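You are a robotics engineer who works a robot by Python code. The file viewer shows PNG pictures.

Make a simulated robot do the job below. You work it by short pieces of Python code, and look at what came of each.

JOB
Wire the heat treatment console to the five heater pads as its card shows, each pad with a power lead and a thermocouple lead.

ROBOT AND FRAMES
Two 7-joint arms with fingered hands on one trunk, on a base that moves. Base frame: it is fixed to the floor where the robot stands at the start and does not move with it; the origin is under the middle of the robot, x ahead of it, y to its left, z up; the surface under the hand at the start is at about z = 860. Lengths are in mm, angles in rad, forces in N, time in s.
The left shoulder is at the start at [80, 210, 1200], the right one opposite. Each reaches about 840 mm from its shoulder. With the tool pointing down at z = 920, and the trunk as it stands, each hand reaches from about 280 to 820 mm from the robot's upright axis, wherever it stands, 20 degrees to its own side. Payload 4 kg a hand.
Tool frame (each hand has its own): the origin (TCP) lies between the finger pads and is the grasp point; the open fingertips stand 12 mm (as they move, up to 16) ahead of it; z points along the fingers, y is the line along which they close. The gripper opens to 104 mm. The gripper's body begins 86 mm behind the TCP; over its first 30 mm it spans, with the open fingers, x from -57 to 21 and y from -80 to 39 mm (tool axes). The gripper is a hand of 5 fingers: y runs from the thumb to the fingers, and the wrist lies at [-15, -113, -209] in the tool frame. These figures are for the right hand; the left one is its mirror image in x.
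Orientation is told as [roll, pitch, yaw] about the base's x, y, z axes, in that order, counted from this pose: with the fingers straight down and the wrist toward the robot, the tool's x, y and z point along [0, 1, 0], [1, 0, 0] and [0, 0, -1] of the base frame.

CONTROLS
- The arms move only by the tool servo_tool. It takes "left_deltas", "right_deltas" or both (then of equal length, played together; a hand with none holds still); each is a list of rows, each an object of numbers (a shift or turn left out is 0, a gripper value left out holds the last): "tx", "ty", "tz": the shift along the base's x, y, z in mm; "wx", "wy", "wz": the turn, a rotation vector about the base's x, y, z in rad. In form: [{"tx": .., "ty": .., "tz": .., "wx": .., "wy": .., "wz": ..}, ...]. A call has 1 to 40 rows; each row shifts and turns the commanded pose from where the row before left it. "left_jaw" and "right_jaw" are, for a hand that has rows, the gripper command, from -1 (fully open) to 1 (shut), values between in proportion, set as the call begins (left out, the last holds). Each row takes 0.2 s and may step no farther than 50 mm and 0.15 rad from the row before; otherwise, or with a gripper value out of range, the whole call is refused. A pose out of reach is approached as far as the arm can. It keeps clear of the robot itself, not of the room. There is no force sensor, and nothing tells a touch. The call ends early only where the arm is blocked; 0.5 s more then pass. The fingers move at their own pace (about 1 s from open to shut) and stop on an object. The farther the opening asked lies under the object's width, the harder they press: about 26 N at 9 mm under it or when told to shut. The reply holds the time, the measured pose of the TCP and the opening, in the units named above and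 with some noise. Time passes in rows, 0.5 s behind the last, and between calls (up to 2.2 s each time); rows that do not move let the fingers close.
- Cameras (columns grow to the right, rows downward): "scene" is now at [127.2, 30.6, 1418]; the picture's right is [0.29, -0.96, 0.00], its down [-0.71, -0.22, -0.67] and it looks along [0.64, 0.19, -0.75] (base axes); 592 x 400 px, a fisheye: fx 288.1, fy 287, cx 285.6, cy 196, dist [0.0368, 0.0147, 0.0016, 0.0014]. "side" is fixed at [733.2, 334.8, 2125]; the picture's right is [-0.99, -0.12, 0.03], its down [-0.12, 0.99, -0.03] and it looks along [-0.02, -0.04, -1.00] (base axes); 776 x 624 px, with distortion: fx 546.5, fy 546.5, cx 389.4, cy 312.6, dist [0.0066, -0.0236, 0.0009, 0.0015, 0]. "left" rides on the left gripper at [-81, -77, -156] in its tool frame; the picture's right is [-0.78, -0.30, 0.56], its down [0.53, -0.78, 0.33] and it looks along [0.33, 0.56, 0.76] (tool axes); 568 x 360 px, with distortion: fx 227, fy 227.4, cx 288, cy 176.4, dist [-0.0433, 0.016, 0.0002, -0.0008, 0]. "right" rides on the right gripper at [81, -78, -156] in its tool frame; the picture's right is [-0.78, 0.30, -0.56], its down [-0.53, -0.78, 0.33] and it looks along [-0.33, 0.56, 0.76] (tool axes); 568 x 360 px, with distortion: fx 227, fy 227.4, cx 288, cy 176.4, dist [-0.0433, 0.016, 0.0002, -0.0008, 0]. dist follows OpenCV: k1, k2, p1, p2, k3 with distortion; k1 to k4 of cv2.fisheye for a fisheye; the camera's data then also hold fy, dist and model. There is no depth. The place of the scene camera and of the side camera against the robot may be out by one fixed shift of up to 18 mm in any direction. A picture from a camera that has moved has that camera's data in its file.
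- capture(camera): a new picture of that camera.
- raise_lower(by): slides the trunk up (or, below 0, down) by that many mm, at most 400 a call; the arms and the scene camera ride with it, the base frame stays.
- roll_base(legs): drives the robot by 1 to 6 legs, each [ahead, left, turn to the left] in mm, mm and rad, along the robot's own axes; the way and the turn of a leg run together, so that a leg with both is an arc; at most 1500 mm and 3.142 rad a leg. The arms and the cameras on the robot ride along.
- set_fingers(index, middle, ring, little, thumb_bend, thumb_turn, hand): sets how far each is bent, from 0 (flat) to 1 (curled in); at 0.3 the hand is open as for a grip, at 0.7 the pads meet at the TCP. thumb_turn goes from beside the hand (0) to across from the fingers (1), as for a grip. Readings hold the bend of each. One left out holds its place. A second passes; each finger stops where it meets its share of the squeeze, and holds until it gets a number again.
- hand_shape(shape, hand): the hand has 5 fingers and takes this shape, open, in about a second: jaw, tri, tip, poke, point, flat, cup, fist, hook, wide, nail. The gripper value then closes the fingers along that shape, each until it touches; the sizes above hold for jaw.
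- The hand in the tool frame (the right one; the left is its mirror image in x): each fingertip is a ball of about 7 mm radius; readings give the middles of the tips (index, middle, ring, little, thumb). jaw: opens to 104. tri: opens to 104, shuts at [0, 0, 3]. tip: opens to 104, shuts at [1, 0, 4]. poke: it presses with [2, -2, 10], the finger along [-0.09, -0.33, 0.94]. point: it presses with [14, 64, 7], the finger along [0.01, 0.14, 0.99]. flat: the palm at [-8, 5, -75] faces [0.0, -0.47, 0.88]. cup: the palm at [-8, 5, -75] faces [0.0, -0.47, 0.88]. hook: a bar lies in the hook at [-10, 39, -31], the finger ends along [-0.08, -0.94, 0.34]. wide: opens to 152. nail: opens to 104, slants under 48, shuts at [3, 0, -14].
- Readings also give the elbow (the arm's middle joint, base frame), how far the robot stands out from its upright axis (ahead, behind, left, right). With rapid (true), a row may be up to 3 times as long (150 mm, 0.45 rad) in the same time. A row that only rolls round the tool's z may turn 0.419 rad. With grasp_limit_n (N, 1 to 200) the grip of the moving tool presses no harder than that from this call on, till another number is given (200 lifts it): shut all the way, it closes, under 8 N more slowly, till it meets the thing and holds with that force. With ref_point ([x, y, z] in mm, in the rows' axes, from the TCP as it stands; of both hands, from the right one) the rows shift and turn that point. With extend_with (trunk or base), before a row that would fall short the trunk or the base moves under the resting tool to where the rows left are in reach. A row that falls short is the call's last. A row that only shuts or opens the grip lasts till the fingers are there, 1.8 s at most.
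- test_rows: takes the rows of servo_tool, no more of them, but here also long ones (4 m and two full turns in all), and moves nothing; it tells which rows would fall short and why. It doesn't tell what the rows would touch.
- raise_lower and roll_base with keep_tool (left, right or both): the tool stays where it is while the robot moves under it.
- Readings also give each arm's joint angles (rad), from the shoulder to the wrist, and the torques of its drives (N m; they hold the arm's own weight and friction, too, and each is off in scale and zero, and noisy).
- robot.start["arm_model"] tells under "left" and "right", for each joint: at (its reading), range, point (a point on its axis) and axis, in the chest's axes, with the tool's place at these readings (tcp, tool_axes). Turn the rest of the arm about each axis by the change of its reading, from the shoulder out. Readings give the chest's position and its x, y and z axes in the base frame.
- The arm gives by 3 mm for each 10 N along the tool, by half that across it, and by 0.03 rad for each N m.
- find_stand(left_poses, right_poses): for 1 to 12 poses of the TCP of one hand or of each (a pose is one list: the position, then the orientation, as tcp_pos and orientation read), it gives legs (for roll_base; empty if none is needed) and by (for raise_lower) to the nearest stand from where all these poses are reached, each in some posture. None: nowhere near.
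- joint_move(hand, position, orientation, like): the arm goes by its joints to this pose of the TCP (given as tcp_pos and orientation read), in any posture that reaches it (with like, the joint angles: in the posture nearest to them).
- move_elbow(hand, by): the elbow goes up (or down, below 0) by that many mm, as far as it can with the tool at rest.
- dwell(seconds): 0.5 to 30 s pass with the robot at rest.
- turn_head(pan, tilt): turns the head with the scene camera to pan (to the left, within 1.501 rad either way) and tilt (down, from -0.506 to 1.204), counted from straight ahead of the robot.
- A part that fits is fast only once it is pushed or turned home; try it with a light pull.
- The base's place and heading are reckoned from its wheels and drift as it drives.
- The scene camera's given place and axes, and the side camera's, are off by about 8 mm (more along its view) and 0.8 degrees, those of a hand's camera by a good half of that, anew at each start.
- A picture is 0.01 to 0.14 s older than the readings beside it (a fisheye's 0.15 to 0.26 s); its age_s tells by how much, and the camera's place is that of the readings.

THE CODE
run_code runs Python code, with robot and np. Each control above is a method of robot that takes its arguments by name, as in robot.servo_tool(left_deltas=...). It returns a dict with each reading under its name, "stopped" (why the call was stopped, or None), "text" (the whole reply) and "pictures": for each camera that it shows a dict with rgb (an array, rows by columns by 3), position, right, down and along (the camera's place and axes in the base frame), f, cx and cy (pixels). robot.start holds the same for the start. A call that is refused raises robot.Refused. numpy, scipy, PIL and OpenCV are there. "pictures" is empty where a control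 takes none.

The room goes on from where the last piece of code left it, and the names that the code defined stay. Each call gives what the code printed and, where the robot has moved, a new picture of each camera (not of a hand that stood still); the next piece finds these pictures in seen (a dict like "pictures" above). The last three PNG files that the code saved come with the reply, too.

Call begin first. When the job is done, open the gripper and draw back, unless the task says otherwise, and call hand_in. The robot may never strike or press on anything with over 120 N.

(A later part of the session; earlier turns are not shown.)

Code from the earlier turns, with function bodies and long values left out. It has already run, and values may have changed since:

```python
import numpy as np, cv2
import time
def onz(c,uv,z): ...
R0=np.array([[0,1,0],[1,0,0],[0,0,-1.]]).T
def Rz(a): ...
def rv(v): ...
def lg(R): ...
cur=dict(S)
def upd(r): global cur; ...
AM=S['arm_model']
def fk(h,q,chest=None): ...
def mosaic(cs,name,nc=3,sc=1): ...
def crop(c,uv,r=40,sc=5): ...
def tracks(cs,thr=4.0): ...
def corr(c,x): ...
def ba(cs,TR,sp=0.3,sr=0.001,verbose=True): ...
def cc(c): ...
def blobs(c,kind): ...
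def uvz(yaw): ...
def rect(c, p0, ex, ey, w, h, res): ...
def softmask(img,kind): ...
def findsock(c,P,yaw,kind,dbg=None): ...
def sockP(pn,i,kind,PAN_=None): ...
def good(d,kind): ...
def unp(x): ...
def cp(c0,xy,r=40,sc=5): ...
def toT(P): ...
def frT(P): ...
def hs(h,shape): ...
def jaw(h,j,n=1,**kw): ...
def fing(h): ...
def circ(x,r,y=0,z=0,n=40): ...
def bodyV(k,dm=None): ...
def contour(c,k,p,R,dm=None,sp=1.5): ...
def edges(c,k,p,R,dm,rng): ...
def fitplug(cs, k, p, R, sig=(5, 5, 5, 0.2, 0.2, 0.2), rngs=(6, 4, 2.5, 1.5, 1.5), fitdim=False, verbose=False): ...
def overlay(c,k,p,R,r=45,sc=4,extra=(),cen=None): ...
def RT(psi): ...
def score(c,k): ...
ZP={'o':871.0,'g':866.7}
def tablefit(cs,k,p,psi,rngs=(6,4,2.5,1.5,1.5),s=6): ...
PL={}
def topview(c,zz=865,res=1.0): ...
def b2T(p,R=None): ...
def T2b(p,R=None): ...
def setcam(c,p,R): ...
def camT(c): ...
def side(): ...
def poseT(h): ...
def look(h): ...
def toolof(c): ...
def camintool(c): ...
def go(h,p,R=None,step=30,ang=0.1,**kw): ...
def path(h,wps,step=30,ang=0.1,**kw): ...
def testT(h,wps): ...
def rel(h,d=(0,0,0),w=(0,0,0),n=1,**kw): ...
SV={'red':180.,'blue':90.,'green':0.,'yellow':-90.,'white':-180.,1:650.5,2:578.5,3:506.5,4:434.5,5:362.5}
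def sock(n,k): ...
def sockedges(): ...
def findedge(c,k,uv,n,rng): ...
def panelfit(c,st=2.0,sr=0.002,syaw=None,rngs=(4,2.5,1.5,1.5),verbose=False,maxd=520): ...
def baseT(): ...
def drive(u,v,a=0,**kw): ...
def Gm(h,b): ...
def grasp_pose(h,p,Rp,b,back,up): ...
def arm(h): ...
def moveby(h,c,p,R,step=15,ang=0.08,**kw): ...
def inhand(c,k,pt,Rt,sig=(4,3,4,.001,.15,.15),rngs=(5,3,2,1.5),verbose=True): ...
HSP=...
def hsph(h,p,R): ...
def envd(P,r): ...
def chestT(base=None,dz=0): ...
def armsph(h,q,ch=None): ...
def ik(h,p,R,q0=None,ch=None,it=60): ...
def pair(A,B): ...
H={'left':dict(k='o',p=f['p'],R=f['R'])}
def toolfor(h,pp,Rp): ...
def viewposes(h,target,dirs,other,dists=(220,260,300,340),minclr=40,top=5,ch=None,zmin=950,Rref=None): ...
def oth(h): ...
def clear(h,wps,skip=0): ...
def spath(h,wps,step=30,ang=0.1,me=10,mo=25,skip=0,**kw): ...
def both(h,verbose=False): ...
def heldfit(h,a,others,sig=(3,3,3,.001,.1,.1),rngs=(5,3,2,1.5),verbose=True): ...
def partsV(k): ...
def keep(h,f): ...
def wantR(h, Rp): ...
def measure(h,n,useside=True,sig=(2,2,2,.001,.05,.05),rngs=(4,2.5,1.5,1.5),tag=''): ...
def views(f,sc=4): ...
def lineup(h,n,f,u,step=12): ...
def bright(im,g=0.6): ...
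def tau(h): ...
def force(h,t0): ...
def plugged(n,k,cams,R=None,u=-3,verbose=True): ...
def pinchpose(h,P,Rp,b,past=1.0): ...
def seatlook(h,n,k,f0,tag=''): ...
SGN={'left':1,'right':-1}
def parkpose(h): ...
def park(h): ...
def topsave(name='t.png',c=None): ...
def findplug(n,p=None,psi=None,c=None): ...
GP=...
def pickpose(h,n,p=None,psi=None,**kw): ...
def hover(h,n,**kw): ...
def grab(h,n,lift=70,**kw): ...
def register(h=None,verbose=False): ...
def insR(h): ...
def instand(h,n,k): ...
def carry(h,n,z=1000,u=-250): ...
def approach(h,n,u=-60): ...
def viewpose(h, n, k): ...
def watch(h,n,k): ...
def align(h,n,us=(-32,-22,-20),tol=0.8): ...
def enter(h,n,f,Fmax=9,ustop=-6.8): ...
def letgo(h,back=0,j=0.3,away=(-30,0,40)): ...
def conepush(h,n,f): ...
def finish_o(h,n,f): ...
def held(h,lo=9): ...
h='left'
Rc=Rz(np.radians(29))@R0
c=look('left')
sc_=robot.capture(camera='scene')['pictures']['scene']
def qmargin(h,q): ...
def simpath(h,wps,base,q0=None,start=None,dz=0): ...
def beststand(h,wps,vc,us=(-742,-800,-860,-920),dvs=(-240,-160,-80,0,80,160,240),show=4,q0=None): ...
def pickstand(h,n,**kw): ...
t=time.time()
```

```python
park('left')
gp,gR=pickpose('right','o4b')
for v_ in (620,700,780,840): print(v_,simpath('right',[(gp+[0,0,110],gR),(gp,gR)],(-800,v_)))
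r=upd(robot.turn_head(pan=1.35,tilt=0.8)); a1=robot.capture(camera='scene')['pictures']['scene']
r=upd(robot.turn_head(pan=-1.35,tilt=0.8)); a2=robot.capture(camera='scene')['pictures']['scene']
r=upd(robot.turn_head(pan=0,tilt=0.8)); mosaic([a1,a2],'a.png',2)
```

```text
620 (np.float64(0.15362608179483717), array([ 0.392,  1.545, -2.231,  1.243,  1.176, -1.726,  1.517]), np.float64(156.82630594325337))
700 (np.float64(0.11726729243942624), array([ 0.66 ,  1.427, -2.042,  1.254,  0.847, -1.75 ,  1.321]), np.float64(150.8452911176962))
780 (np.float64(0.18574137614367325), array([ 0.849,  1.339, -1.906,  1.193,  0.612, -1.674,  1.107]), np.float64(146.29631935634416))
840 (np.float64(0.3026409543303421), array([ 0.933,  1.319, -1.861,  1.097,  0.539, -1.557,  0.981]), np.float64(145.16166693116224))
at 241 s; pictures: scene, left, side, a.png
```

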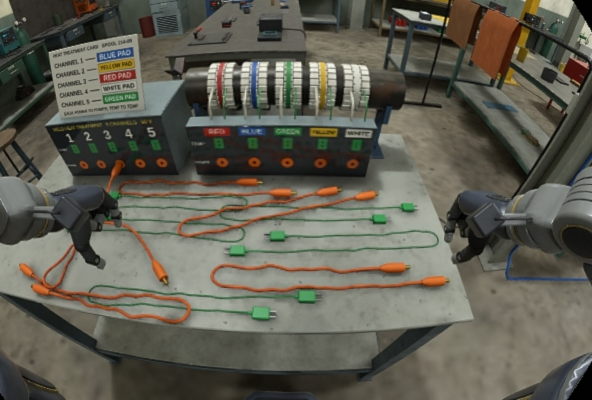

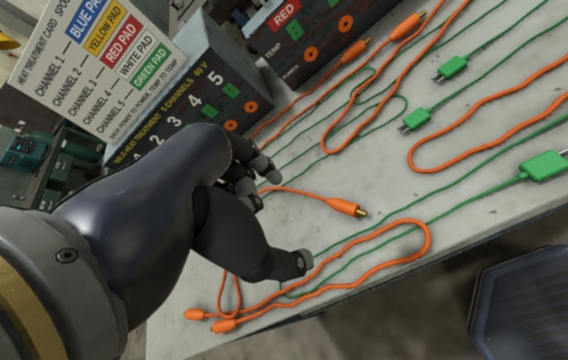

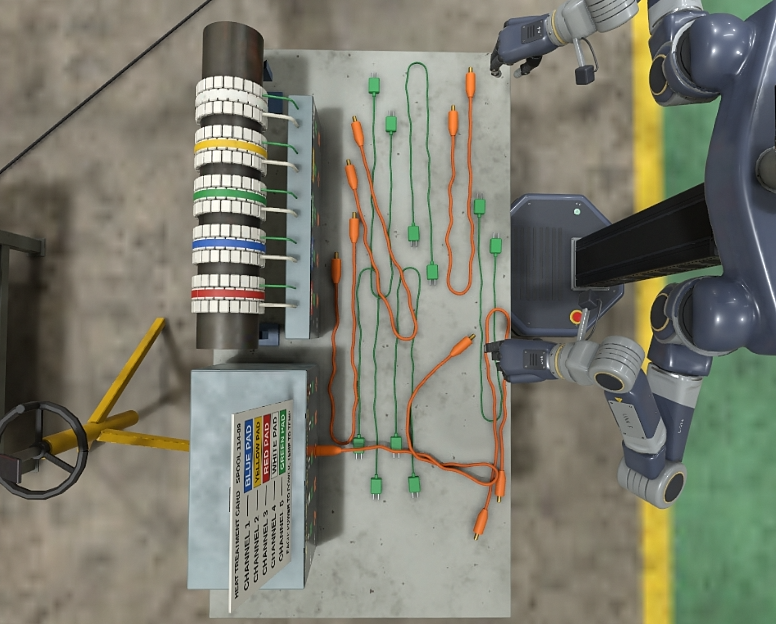

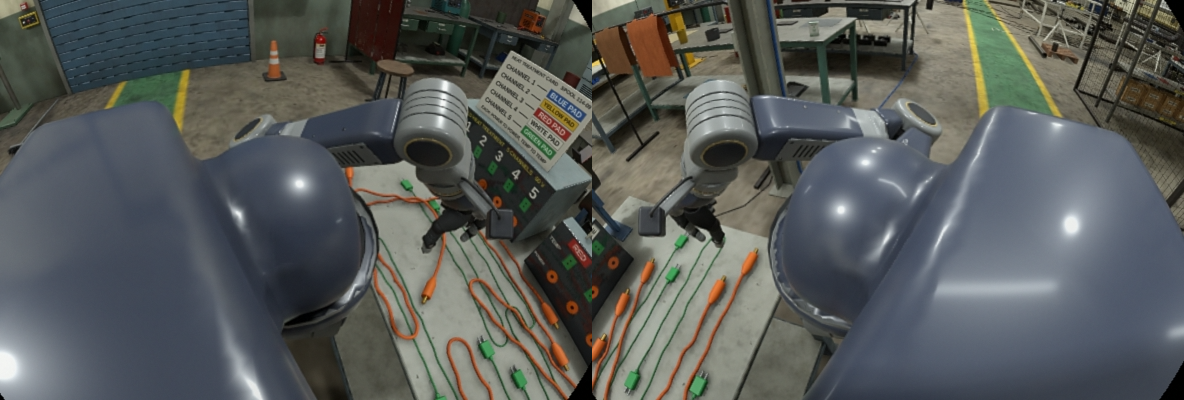

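```python
drive(-800,830); register('right')
hover('right','o4b'); grab('right','o4b'); held('right')
```

```text
base (array([-801.372,  833.804]), np.float64(-0.006023089746657592))
registered right [ 3.5 -1.4] 1.2 315
right q [0.974, 1.414, -1.813, 1.196, 0.592, -1.634, 0.929] elbow [-568.  366. 1158.] wrist [-297.  454. 1075.] tcp [-322.8  280.4  915.4]
  own view [-344.9  261.7  871. ] -139.4 [(82, 86)] 0.08
  own view [-343.5  263.3  871. ] -139.0 [(80, 84)] 0.11
  tcp off [-0.9  0.7  0.2] in hand [-23.    1.4  22.4]
tip 17.3 [0.62, 0.93, 0.95, 0.96, 0.61, 1.0] [[0.3, 16.9, 5.6], [-9.1, -3.8, -47.4], [-25.3, -7.2, -55.4], [-35.4, -8.7, -61.7], [-0.5, -19.1, 3.1]]
tip 17.3 [0.66, 1.0, 1.0, 1.0, 0.62, 1.0] [[1.5, 11.4, 2.6], [-7.5, -2.4, -58.6], [-24.5, -3.9, -65.5], [-37.1, -6.1, -70.3], [-0.2, -18.2, 3.0]]
at 255 s; pictures: scene, right, left, side, a.png
```

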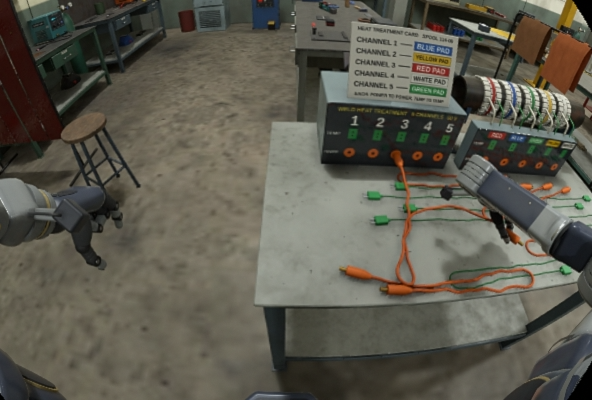

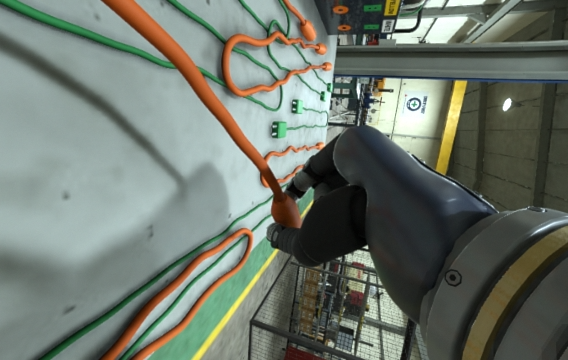

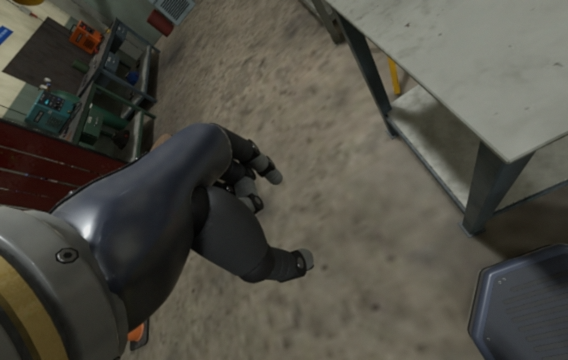

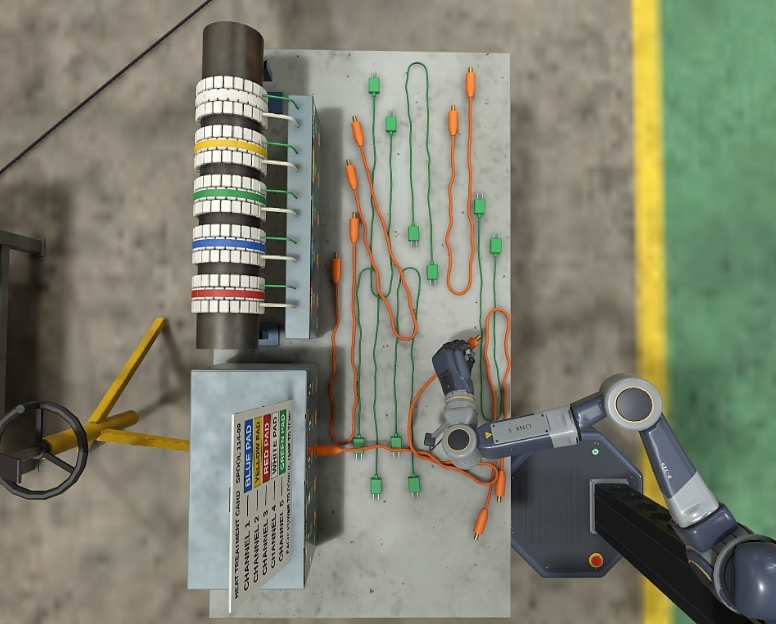

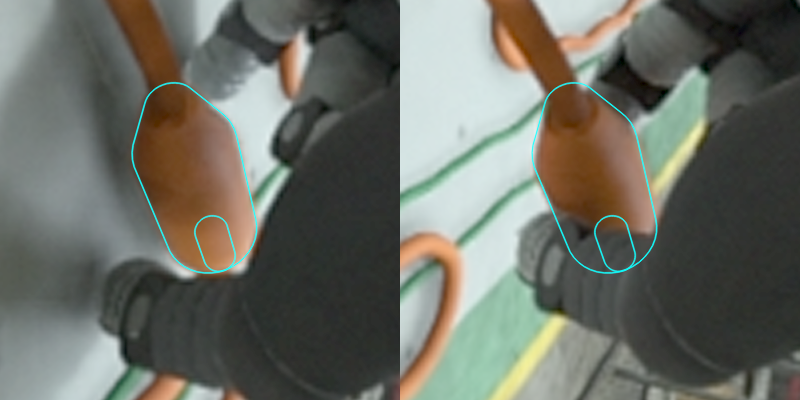

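```python
def carry(h,n,z=990,u=-250,P1=None):
    k=H[h]['k']; st=np.array(instand(h,n,k)); p0,Ra=poseT(h)
    Pf,R=toolfor(h,np.array([u,SV[n],z]),insR(h)); up=p0.copy(); up[2]=max(p0[2],Pf[2]-30)
    if P1 is None: P1=np.array([min(p0[0],Pf[0]),p0[1],Pf[2]])
    spath(h,[(up,Ra),(P1,R)],25,0.09); held(h); fing(h)
    b=baseT()[0]; db=st[1]-b[1]; dh=Pf[1]-P1[1]
    ride=np.sign(db)*min(abs(db),abs(dh)) if db*dh>0 else 0
    if abs(db-ride)>25: drive(st[0],b[1]+db-ride,keep_tool=h)
    if abs(ride)>25 or abs(baseT()[0][0]-st[0])>12: drive(*st)
    register(oth(h)); spath(h,[(Pf,R)],25,0.09); held(h); fing(h)
def align(h,n,us=(-32,-21),tol=0.8):
    f=measure(h,n,sig=(3,3,3,.001,.12,.12),rngs=(7,5,3,2.5,1.5,1.5)); 
    for u in us:
        held(h)
        if np.hypot(*f['e'][1:])>14 or f['med']>0.35 or f['n'][1][0]<15: mosaic([bright(i) for i in views(f)],'a.png',3); raise RuntimeError('fit doubtful')
        lineup(h,n,f,u); f=measure(h,n)
    for i in range(3):
        if np.hypot(*f['tip'][1:])<tol and np.abs(f['w']).max()<0.045: break
        if np.abs(f['w']).max()>=0.045: lineup(h,n,f,us[-1])
        else: keep(h,f); rel(h,[0,-0.85*f['tip'][1],-0.85*f['tip'][2]])
        f=measure(h,n)
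    keep(h,f); held(h); mosaic([bright(i) for i in views(f)],'a.png',3); return f
carry('right','red'); approach('right','red'); watch('left','red','o'); f=align('right','red'); fing('right')
```

```text
tip 11.0 [0.73, 1.0, 1.0, 1.0, 0.65, 1.0] [[7.4, 1.1, 0.8], [-7.3, -0.7, -60.3], [-24.5, -3.9, -65.5], [-36.9, -5.2, -70.2], [-0.3, -8.4, -0.1]]
base (array([-745.235,  468.06 ]), np.float64(-0.0038325306607289583))
base (array([-742.82 ,  356.466]), np.float64(-0.0028325306607289574))
registered left [0.3 2.3] 3.5 218
Traceback (most recent call last):
  File "code47", line 24, in <module>
    carry('right','red'); approach('right','red'); watch('left','red','o'); f=align('right','red'); fing('right')
    ~~~~~^^^^^^^^^^^^^^^
  File "code47", line 11, in carry
    register(oth(h)); spath(h,[(Pf,R)],25,0.09); held(h); fing(h)
                                                 ~~~~^^^
  File "code38", line 3, in held
    if cur[h+'_gripper_width']<lo: raise RuntimeError('plug lost, opening %.1f'%cur[h+'_gripper_width'])
                                   ^^^^^^^^^^^^^^^^^^^^^^^^^^^^^^^^^^^^^^^^^^^^^^^^^^^^^^^^^^^^^^^^^^^^^
RuntimeError: plug lost, opening 5.5
at 274 s; pictures: scene, right, left, side
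```

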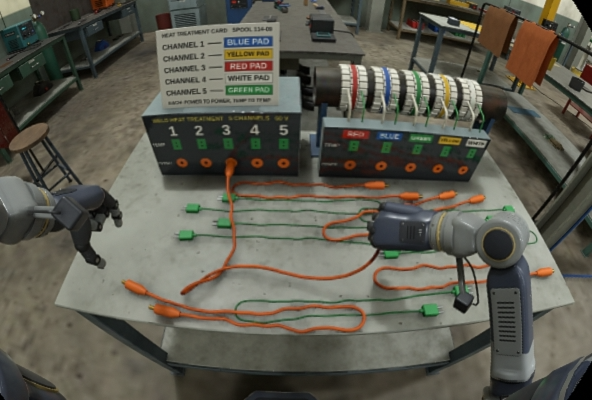

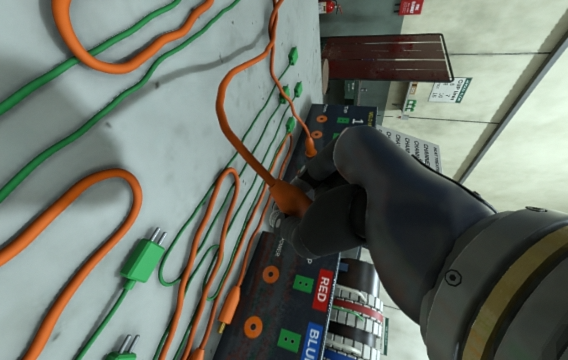

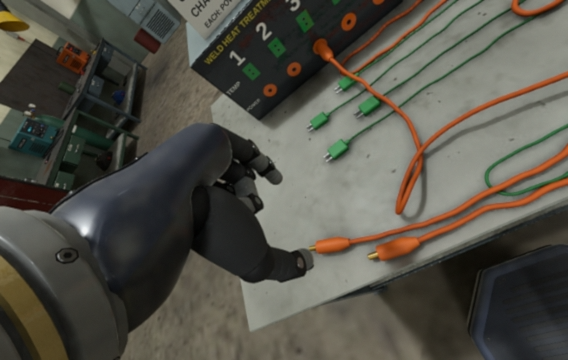

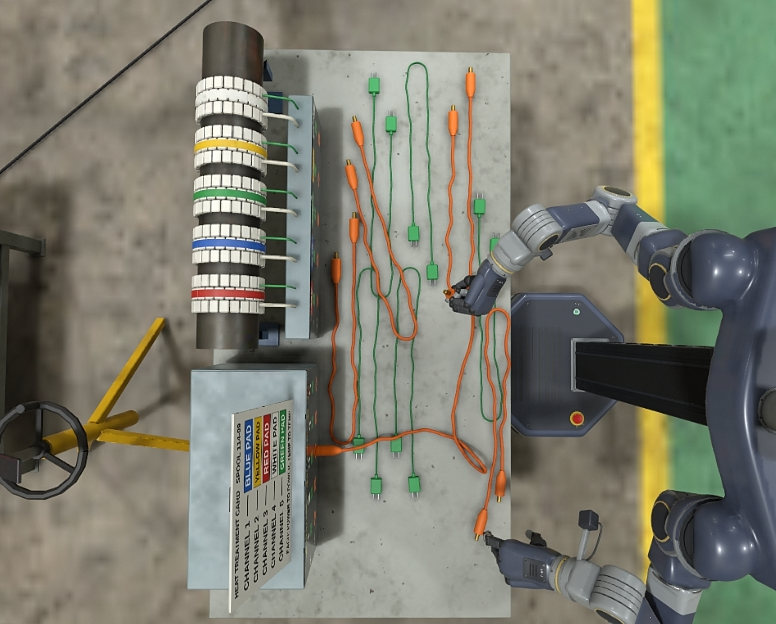

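```python
fing('right'); arm('right')
p,R=viewpose('left','red','o'); p=p+[-190,20,90]
jaw('left',0.7); spath('left',[(p+[0,100,30],R),(p,R)],35,0.12)
a=panelfit(look('right')); b=panelfit(look('left')); s_=side(); tp,tR=toolof(a); fing('right')
P=tp+tR@H['right']['p']; Rp=tR@H['right']['R']
mosaic([bright(overlay(a,'o',P,Rp,60,4)),bright(overlay(b,'o',P,Rp,60,4)),bright(overlay(s_,'o',P,Rp,30,8))],'a.png',3)
```

```text
tip 5.5 [0.71, 1.0, 1.0, 1.0, 0.67, 1.0] [[3.2, 2.7, 2.5], [-7.7, -0.8, -59.8], [-24.5, -3.9, -65.5], [-36.9, -5.2, -70.2], [1.8, -6.4, 1.2]]
right q [1.29, 0.602, -1.164, 2.107, 1.166, -1.349, -1.449] elbow [-634.  -14.  949.] wrist [-421.   61. 1147.] tcp [-280.6  176.9  988.4]
panelfit: nothing
tip 5.5 [0.71, 1.0, 1.0, 1.0, 0.67, 1.0] [[3.2, 2.7, 2.5], [-7.7, -0.8, -59.8], [-24.5, -3.9, -65.5], [-36.9, -5.2, -70.2], [1.8, -6.4, 1.2]]
at 280 s; pictures: scene, left, side, a.png
```

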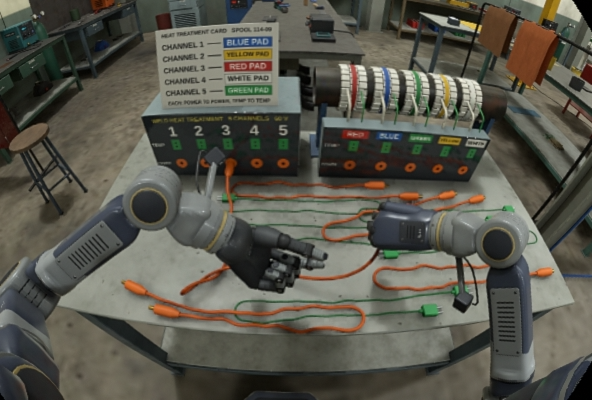

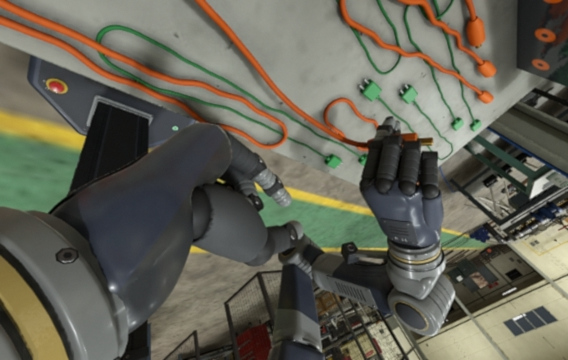

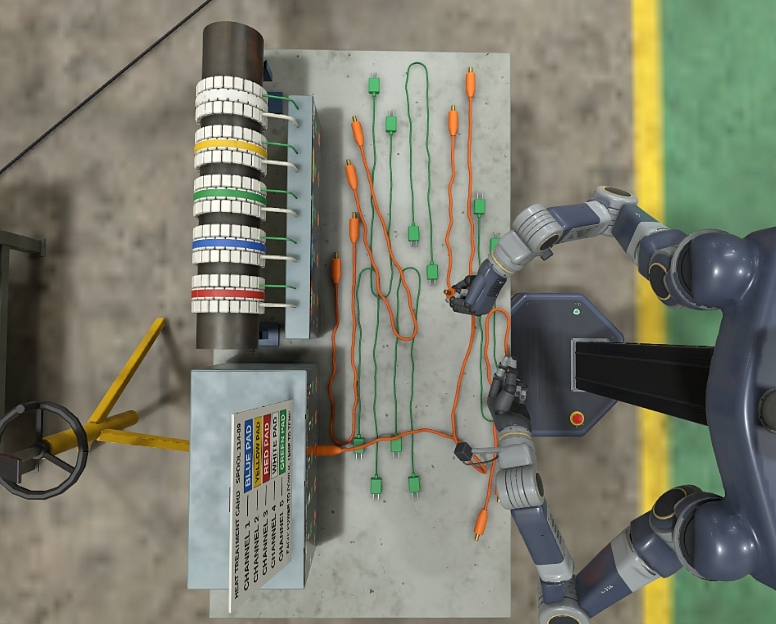

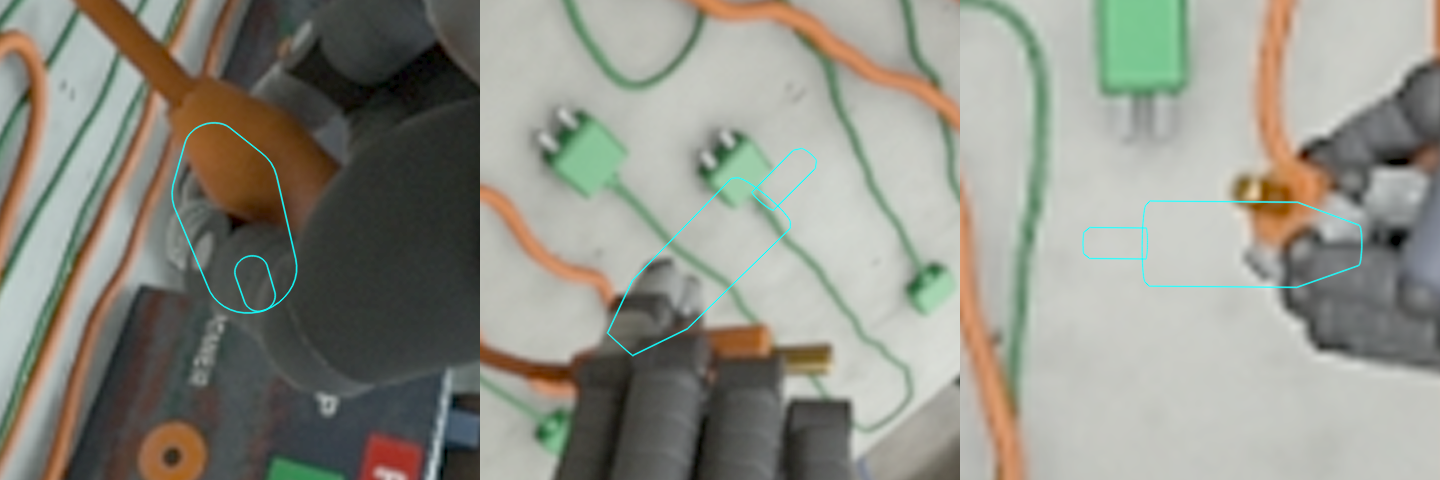

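```python
park('left')
h='right'; Rl=Rz(np.radians(-55))@Gm(h,0.0).T
spath(h,[(np.array([-290,250,960.]),Rl),(np.array([-295,262,873.]),Rl)],20,0.1,me=-3)
jaw(h,0.4,2); jaw(h,-0.2,2); fing(h); rel(h,[0,0,60],n=4)
c=look(h); mosaic([bright(crop(c,(280,205),110,3))],'a.png',1)
```

```text
tip 63.6 [0.45, 0.93, 0.95, 0.96, 0.45, 1.0] [[0.2, 38.9, 5.2], [-8.5, -4.7, -47.2], [-24.8, -6.9, -55.4], [-35.4, -8.0, -62.5], [0.0, -39.4, 2.9]]
at 292 s; pictures: scene, right, left, side, a.png
```

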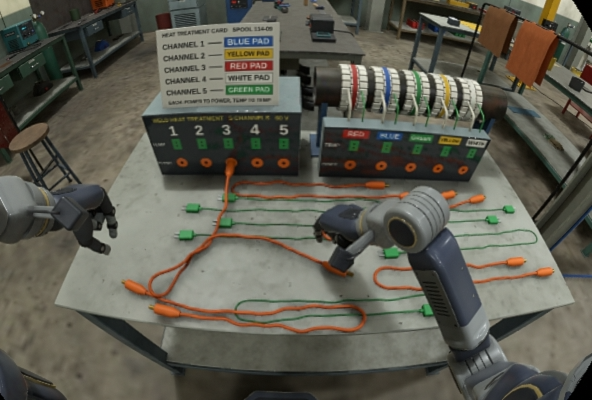

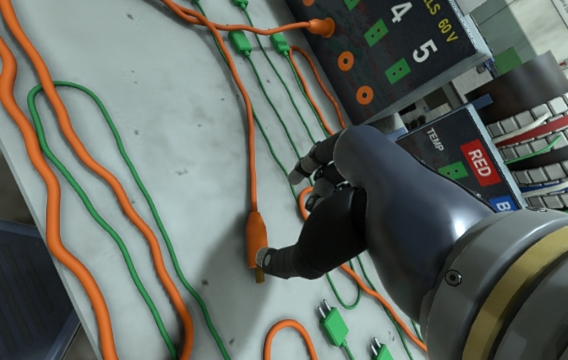

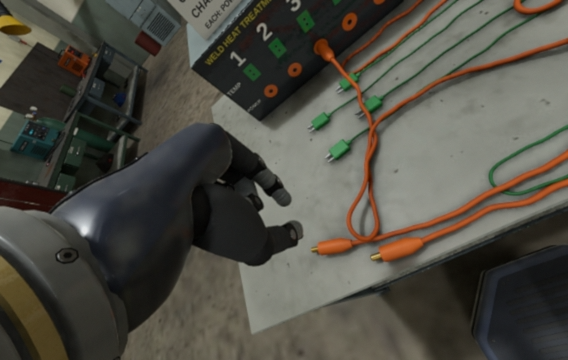

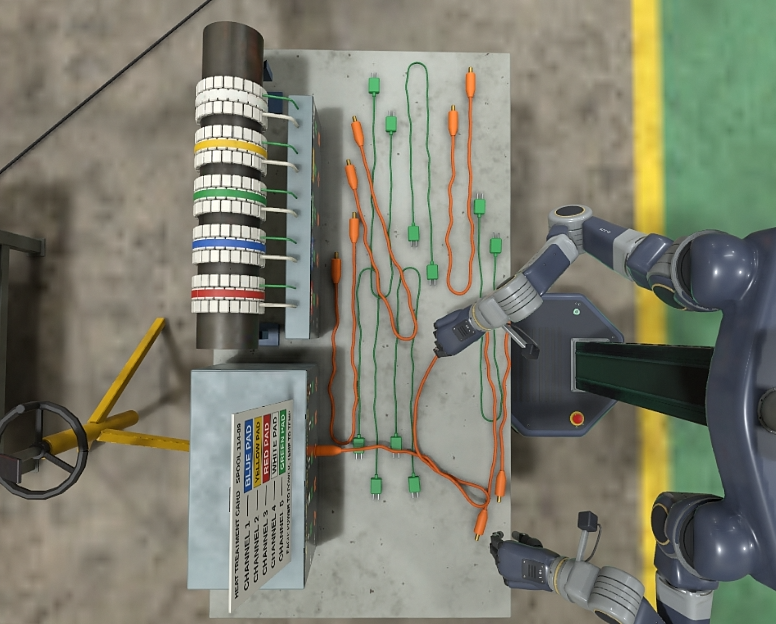

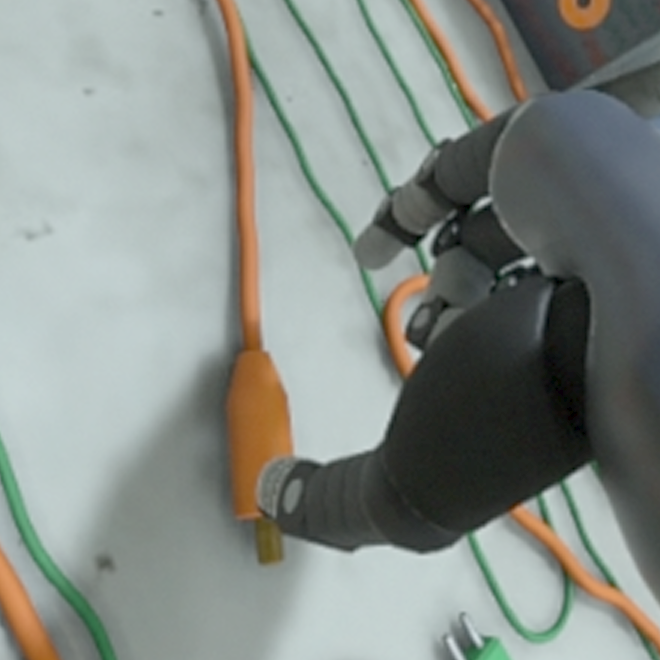

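```python
def plugfrom(n,c,front,rear):
    A=onz(c,front,ZP[n[0]]);B_=onz(c,rear,ZP[n[0]]); return findplug(n,A,np.degrees(np.arctan2(A[1]-B_[1],A[0]-B_[0])),c)
g=plugfrom('o4b',c,(258,268),(254,212))
GP['o']=dict(shape='tri',b=np.radians(27),back=29,up=3.4,jaw=0.28,N=9)
def grab(h,n,lift=70,**kw):
    k=n[0]; p,psi=PL[n]['T']; ims=[]; G=dict(GP[k],**kw)
    for dz,rn,s in((14,(7,5,3,2,1.5),6),(0,(3,2,1.5),2)):
        c=look(h); g=tablefit([c],k,p,psi,rn,s); print('  own view',g['p'].round(1),'%.1f'%np.degrees(g['psi']),g['n'],'%.2f'%g['med'])
        if g['n'][0][0]<0.55*g['n'][0][1] or g['med']>0.45 or np.linalg.norm(g['p']-p)>10: 
            mosaic([bright(overlay(c,k,g['p'],g['R'],60,4))],'a.png',1); raise RuntimeError('own view poor')
        p,psi=g['p'],g['psi']; gp,gR=pickpose(h,n,p,psi,**kw); moveby(h,c,gp+[0,0,dz],gR,10 if dz else 5)
    c=look(h); g=tablefit([c],k,p,psi,(3,2,1.5),1.5); tp,tR=toolof(c); gp,gR=pickpose(h,n,g['p'],g['psi'],**kw); e=gp-tp
    if e[2]<-0.6 or np.hypot(*e[:2])>1.5:
        rel(h,e); c=look(h); g=tablefit([c],k,p,psi,(3,2,1.5),1.5); tp,tR=toolof(c); gp,gR=pickpose(h,n,g['p'],g['psi'],**kw)
    ims.append(overlay(c,k,g['p'],g['R'],50,4))
    H[h]=dict(k=k,n=n,p=tR.T@(g['p']-tp),R=tR.T@g['R']); print('  tcp off',(tp-gp).round(1),'in hand',H[h]['p'].round(1))
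    jaw(h,1.0,2,grasp_limit_n=G['N']); fing3(h)
    rel(h,[0,0,15],n=3); rel(h,[0,0,lift-15],n=3); fing3(h); held(h)
    ims.append(overlay(camintool(look(h)),k,H[h]['p'],H[h]['R'],50,4)); mosaic([bright(i) for i in ims],'a.png',2)
def fing3(h): T=cur[h+'_fingertips']; print('  ',cur[h+'_shape'],cur[h+'_gripper_width'],T[0],T[1] if cur[h+'_shape']=='tri' else '',T[4])
park('right'); st=pickstand('right','o4b')
drive(*st); register('right'); hover('right','o4b'); grab('right','o4b')
ims=[]
for i in range(3):
    c=camintool(look('right')); ims.append(bright(overlay(c,'o',H['right']['p'],H['right']['R'],45,4))); fing3('right')
    if i<2: upd(robot.dwell(seconds=8))
mosaic(ims,'b.png',3)
```

```text
o4b at [-309.7  222.1  871. ] psi -115 [(70, 94)] 0.13
path err right [ 0.775 -4.565  0.6  ] [0.002 0.001 0.002]
  stand -800 740 margin 0.49 [ 1.22  1.12 -1.59  1.5   0.36 -1.33  0.68]
  stand -920 660 margin 0.53 [ 0.7   1.23 -1.54  1.05  0.48 -1.3   0.79]
base (array([-793.74 ,  739.657]), np.float64(-0.013310408218898881))
registered right [ 0.6 -2.3] 5.1 314
right q [1.236, 1.222, -1.546, 1.588, 0.466, -1.407, 0.661] elbow [-644.  253. 1098.] wrist [-369.  368. 1114.] tcp [-297.7  249.2  919.4]
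  own view [-309.6  221.6  871. ] -115.2 [(86, 90)] 0.06
  own view [-308.5  220.7  871. ] -115.2 [(84, 94)] 0.13
  tcp off [-0.1  0.2  1.3] in hand [-23.9   0.4  17.3]
   tri 17.3 [9.3, 15.3, 4.3] [-9.5, 14.0, 4.0] [0.7, -17.9, 2.5]
   tri 15.9 [9.3, 15.3, 4.3] [-8.9, 12.9, 3.9] [0.7, -17.9, 2.5]
   tri 15.9 [9.3, 15.3, 4.3] [-8.9, 12.9, 3.9] [0.7, -17.9, 2.5]
   tri 17.0 [9.0, 14.4, 4.0] [-9.3, 12.2, 4.0] [1.2, -17.9, 2.1]
   tri 16.3 [7.9, 14.0, 3.8] [-9.3, 12.2, 4.0] [0.8, -18.2, 2.7]
at 326 s; pictures: scene, right, left, side, a.png, b.png
```

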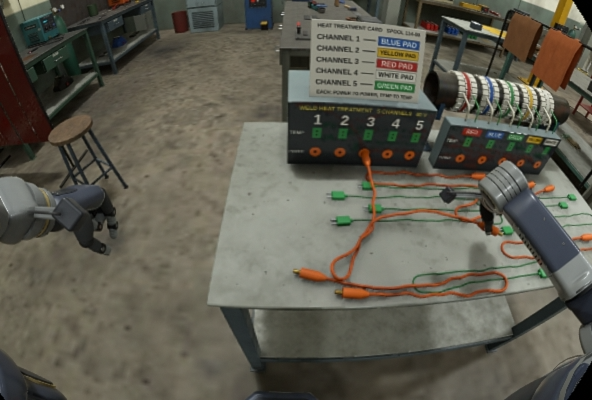

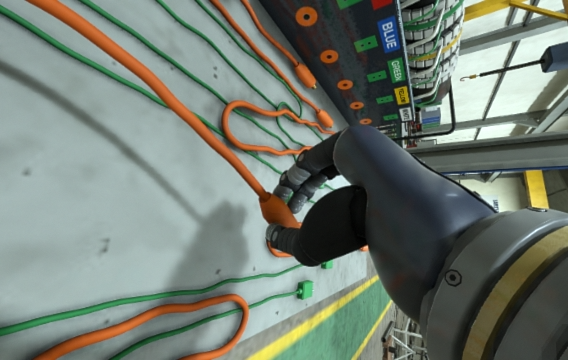

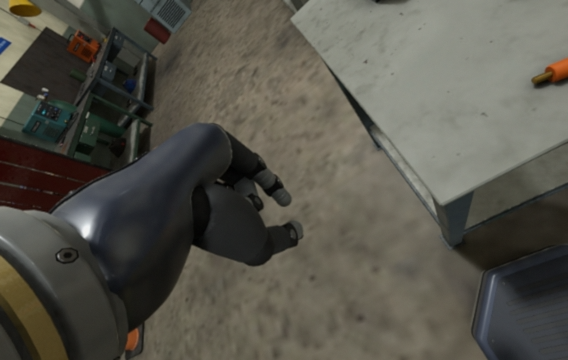

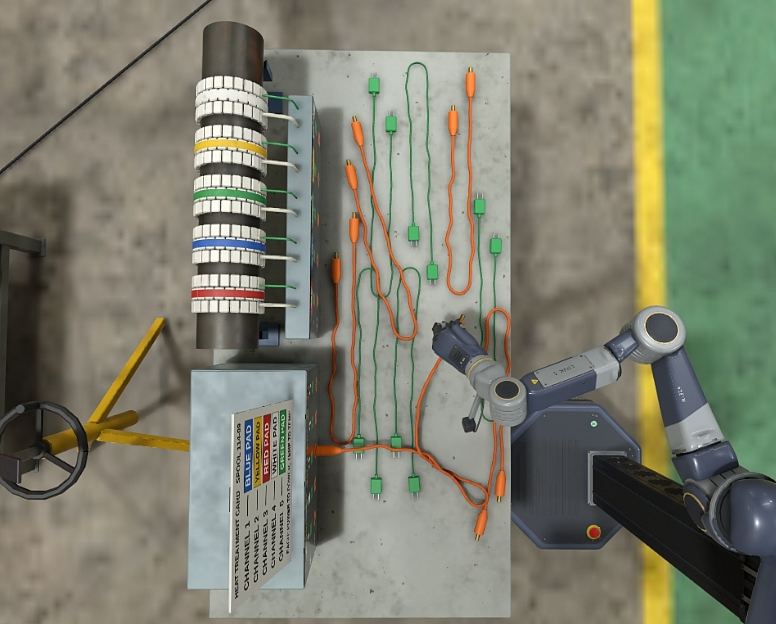

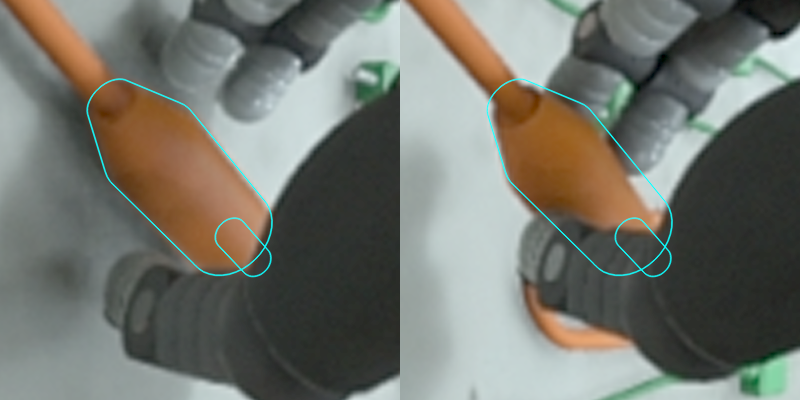

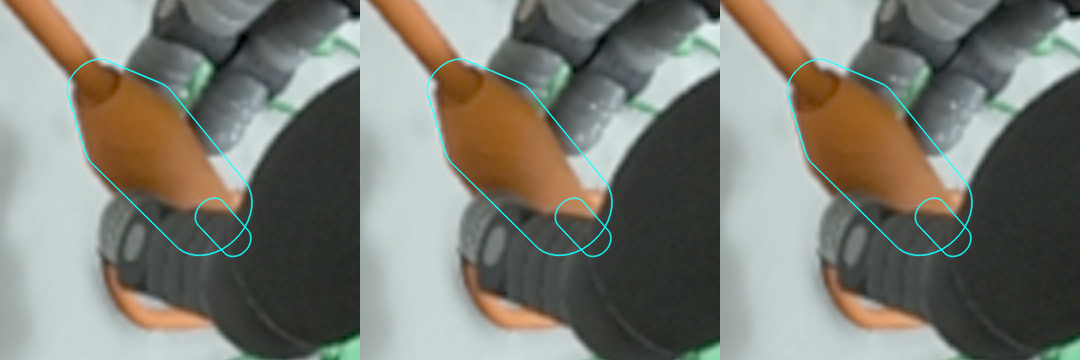

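```python
def enter(h,n,f,Fmax=8,ustop=-7.5,N=14):
    rel(h,[1,0,0]); t0=tau(h); tot=1
    for i,st in enumerate((7,5,4,3,3)):
        rel(h,[st,0,0],n=3,**({'grasp_limit_n':N} if i==1 else {})); tot+=st; held(h); f=measure(h,n,sig=(3,1.5,1.5,.001,.04,.04)); keep(h,f); F=force(h,t0); print('  F',F.round(1))
        if F[0]>Fmax or f['e'][0]>ustop: break
    f['F']=F; f['t0']=t0; return f
_cp=conepush
def conepush(h,n,f):
    if f['n'][1][0]<50 or f['med']>0.3: raise RuntimeError('plug not seen in socket')
    rel(h,[0,0,0],grasp_limit_n=200); return _cp(h,n,f)
carry('right','red'); watch('left','red','o'); approach('right','red'); f=align('right','red'); fing3('right')
```

```text
tri 15.5 [0.64, 0.66, 1.0, 1.0, 0.63, 1.0] [[8.9, 14.5, 4.3], [-9.3, 12.2, 4.0], [-24.8, -4.1, -65.5], [-37.0, -5.3, -71.1], [0.4, -17.0, 2.7]]
base (array([-742.888,  425.357]), np.float64(-0.005216128671019699))
base (array([-742.734,  353.495]), np.float64(-0.009216128671019702))
registered left [-0.8  5.4] 3.0 217
tri 15.5 [0.63, 0.66, 1.0, 1.0, 0.62, 1.0] [[8.8, 14.9, 4.0], [-8.3, 12.0, 4.0], [-24.8, -4.1, -65.5], [-37.0, -5.3, -71.1], [0.0, -18.0, 3.2]]
right q [0.67, 1.241, -1.354, 1.028, 1.752, -1.012, -1.571] elbow [-457.  -49. 1102.] wrist [-175.   64. 1108.] tcp [-90.5 179.4 915.4]
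 face [-59.3  -6.3  -3.6] tip [-44.4  -7.9  -4.1] ang [-0.   2.1 -6.4] in hand [-24.4  -4.3  20.7] [-0.873 -0.101  0.477] tcp [-90.3 178.3 913.7] [(53, 97), (30, 93), (10, 44)] 0.17 w 16.6
 face [-31.9  -1.    0.5] tip [-16.9  -1.    0.9] ang [ 0.  -1.3 -0.1] in hand [-24.3  -4.4  20.3] [-0.882 -0.105  0.459] tcp [-63.3 180.1 916.4] [(53, 98), (34, 102), (10, 44)] 0.18 w 16.6
 face [-19.9   0.6  -0.9] tip [-4.9  0.8 -1.3] ang [-0.   1.8  0.8] in hand [-23.6  -4.2  20.7] [-0.869 -0.096  0.486] tcp [-50.6 181.4 916.4] [(52, 97), (43, 106), (5, 44)] 0.13 w 16.6
 face [-20.3   0.1   0.2] tip [-5.3  0.2 -0.2] ang [-0.   1.4  0.3] in hand [-23.9  -4.3  20.9] [-0.872 -0.102  0.479] tcp [-51.5 180.9 917.4] [(53, 97), (45, 106), (5, 44)] 0.15 w 16.6
   tri 16.6 [8.3, 14.7, 3.5] [-8.3, 12.0, 4.0] [0.0, -18.0, 3.2]
at 351 s; pictures: scene, right, left, side, a.png
```

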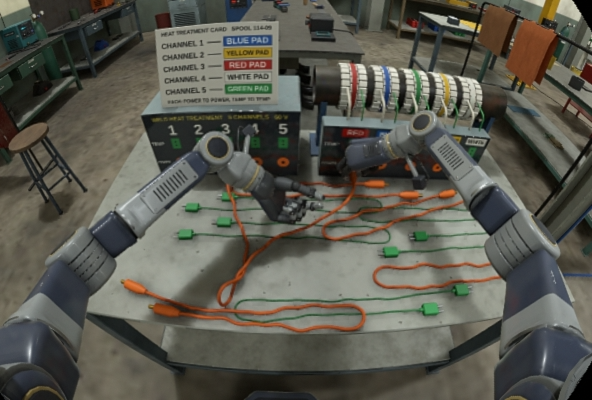

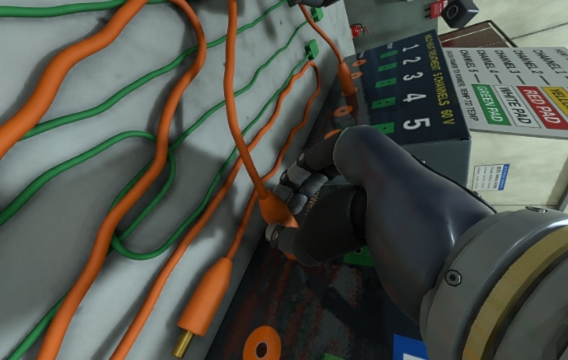

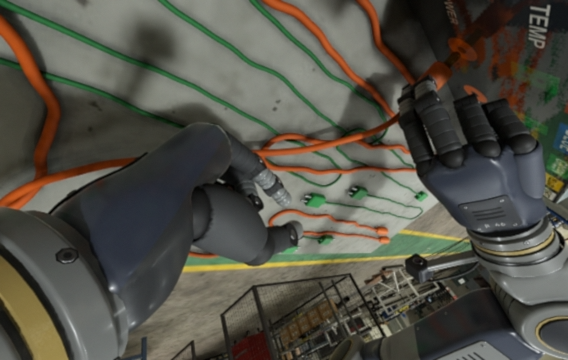

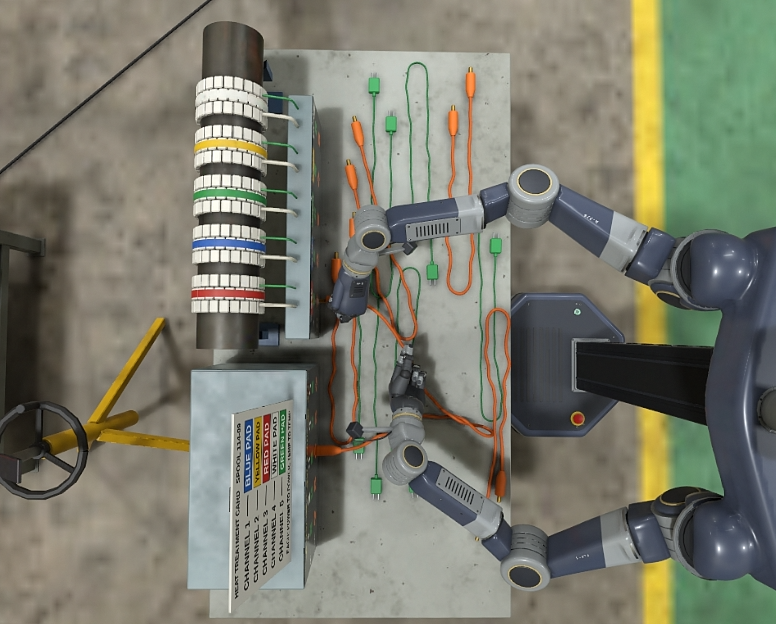

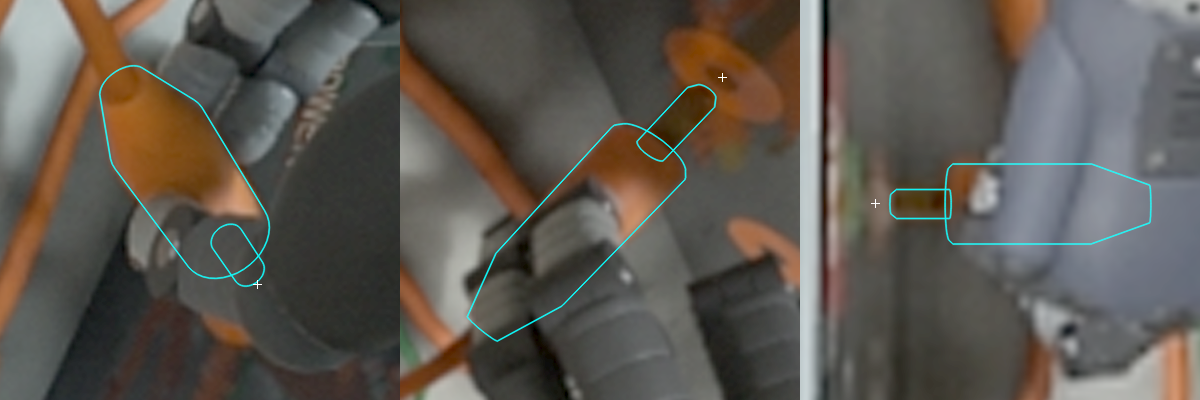

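```python
f=finish_o('right','red',f)
```

```text
face [-13.2   0.3   0.4] tip [1.8 0.6 0.3] ang [0.  0.6 1.2] in hand [-23.9  -4.1  20.1] [-0.879 -0.087  0.468] tcp [-44.  181.  916.9] [(56, 97), (31, 108), (4, 44)] 0.16 w 16.6
  F [ 0.2 -1.2  1.9]
 face [-10.8  -0.2   0.3] tip [4.2 0.1 0.4] ang [ 0.  -0.1  0.9] in hand [-23.4  -3.9  20.2] [-0.886 -0.093  0.454] tcp [-41.1 180.3 917.3] [(56, 98), (27, 109), (4, 44)] 0.19 w 15.5
  F [5.2 0.1 1. ]
 face [-6.1  0.2  0.2] tip [ 8.9 -0.1  0.3] ang [-0.  -0.4 -1.1] in hand [-23.6  -4.4  20.8] [-0.885 -0.127  0.448] tcp [-36.9 181.1 917.6] [(47, 99), (22, 111), (4, 44)] 0.20 w 15.5
  F [ 4.9 -0.1  1.6]
let go face [-7.1  0.1 -0.3] axis [-1.8  0.4] tcp [-76.8 181.5 959.1] [(48, 80), (75, 111), (30, 44)] 0.10 w 35.8
 face [-6.5 -0.   0.3] axis [-1.6  2. ] tcp [-54.1 183.1 911.3] [(25, 79), (68, 111), (30, 44)] 0.18 w 7.0
  F [16.  -0.1  0. ]
 face [-5.8  0.1  0. ] axis [-1.9  2.7] tcp [-52.5 183.7 911.1] [(24, 81), (67, 111), (31, 44)] 0.16 w 7.1
  F [24.5  1.4 -1.2]
 face [-2.2 -0.   0.7] axis [-1.9  3.6] tcp [-49.2 183.4 911.4] [(24, 81), (67, 113), (31, 44)] 0.21 w 7.0
  F [23.7  0.9 -2.9]
 face [-2.   0.1  0.9] axis [-1.4  3.5] tcp [-48.4 183.2 911.8] [(25, 81), (66, 113), (32, 44)] 0.21 w 7.1
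  F [30.7  0.5 -1.8]
 face [-2.4  0.1  0.9] axis [-1.3  3.4] tcp [-48.  183.4 912.2] [(25, 81), (63, 113), (31, 44)] 0.23 w 7.3
  F [35.8  1.5 -1.5]
 face [-2.6  0.2  1.1] axis [-1.4  3.6] tcp [-47.7 183.6 912.5] [(26, 82), (65, 113), (29, 44)] 0.23 w 7.4
  F [40.1  1.5 -1.4]
free face [-0.7  0.3  0.7] axis [-0.1  2.3] tcp [-81.  180.6 951.1] [(40, 68), (70, 114), (38, 44)] 0.13 w 36.9
{(3, 'o'): 'o4', ('red', 'o'): 'o4b'}
at 375 s; pictures: scene, right, side, a.png
```

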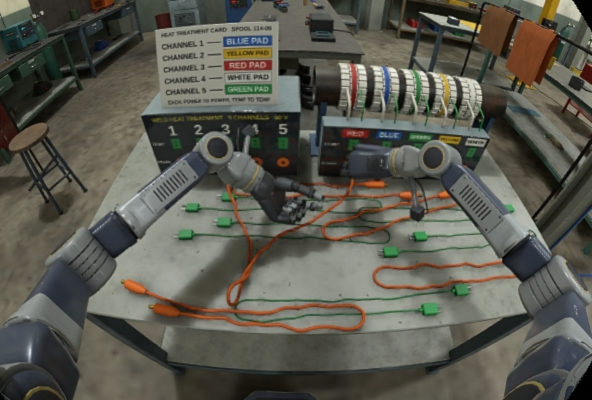

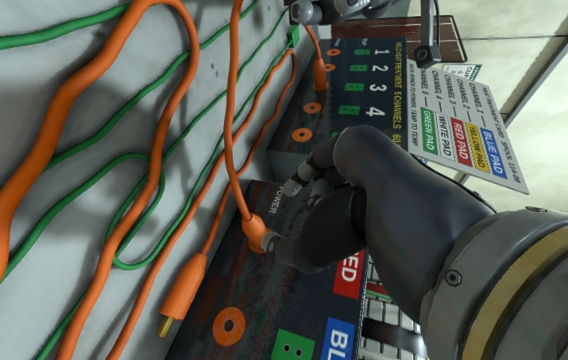

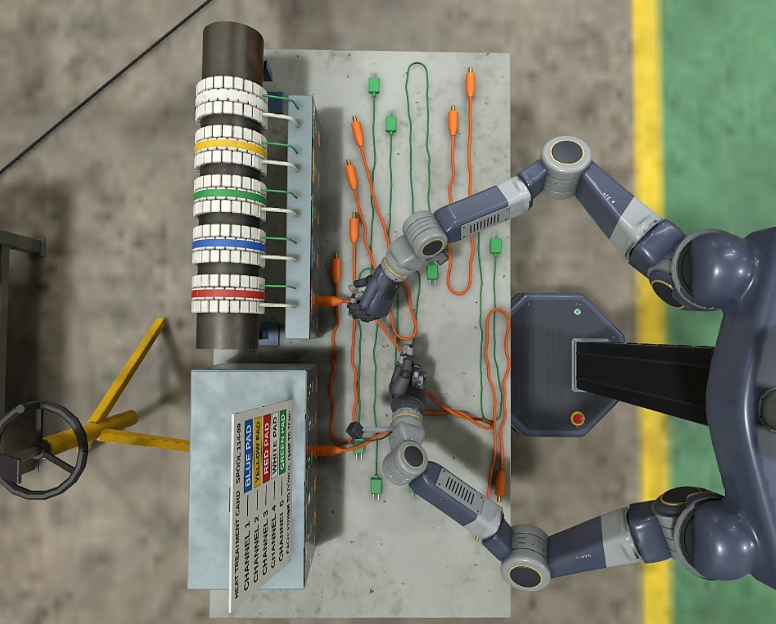

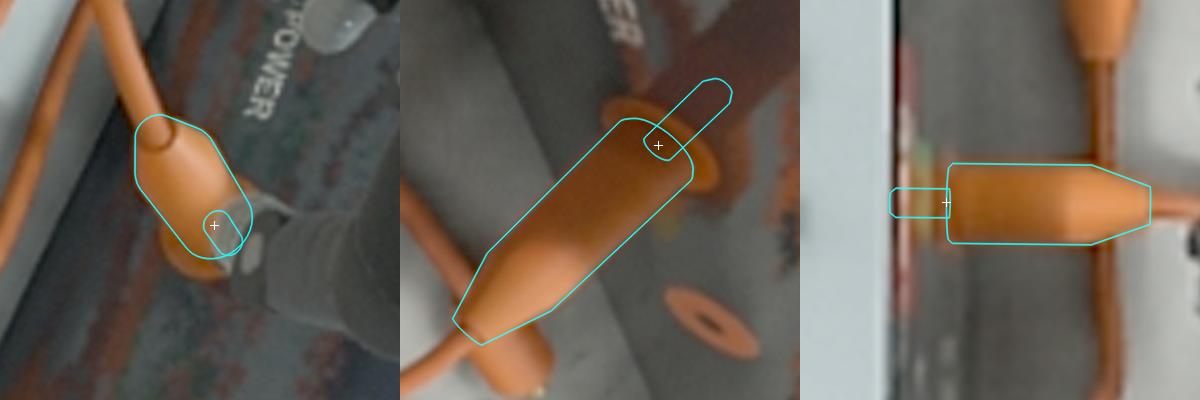

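```python
def conepush(h,n,f):
    if f['n'][1][0]<45 or f['med']>0.3: raise RuntimeError('plug not seen in socket')
    if cur[h+'_shape']!='tip': hs(h,'tip')
    jaw(h,0.3,grasp_limit_n=200); e0=f['e'][0]
    pp,pR=pinchpose(h,f['p']+f['R']@[-48,0,0],np.eye(3),np.radians(45))
    spath(h,[(pp-pR@[0,0,30],pR)],20,0.08)
    a=panelfit(look(h)); moveby(h,a,pp,pR,10)
    a=panelfit(look(h)); e=pp-toolof(a)[0]
    if np.abs(e).max()>1.2: rel(h,e)
    jaw(h,1.0); w=cur[h+'_gripper_width']
    if not 6<w<18: raise RuntimeError('cone grip %.1f'%w)
    t0=tau(h); tot=np.zeros(3); seated=False
    for st in (9,5,4,3,3,3):
        d=np.array([1,0.1*SGN[h],-0.04])*st; rel(h,d,n=3); tot+=d; f=seatlook(h,n,'o',f); F=force(h,t0); print('  F',F.round(1))
        seated=f['e'][0]>-2.8
        if F[0]>36 or (seated and F[0]>18): break
    back=min(F[0]/2.0,tot[0]); rel(h,-tot/tot[0]*back,n=4); F=force(h,t0)
    if seated:
        for i in range(3):
            if F[0]<-3.5: break
            rel(h,[-max(1.5,min(5,(F[0]+5)/2)),0,0],n=2); F=force(h,t0)
        print('  pull %.1f N'%F[0]); rel(h,[2,0,0])
    letgo(h); f=seatlook(h,n,'o',f,'free'); mosaic([bright(i) for i in views(f,3)],'a.png',3)
    return f
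def parkpose(h):
    b=baseT()[0]; return np.array([b[0]+330,b[1]+SGN[h]*300,1070.]),R0
park('right'); park('left'); topsave()
```

```text
at 382 s; pictures: scene, right, left, side, t.png
```

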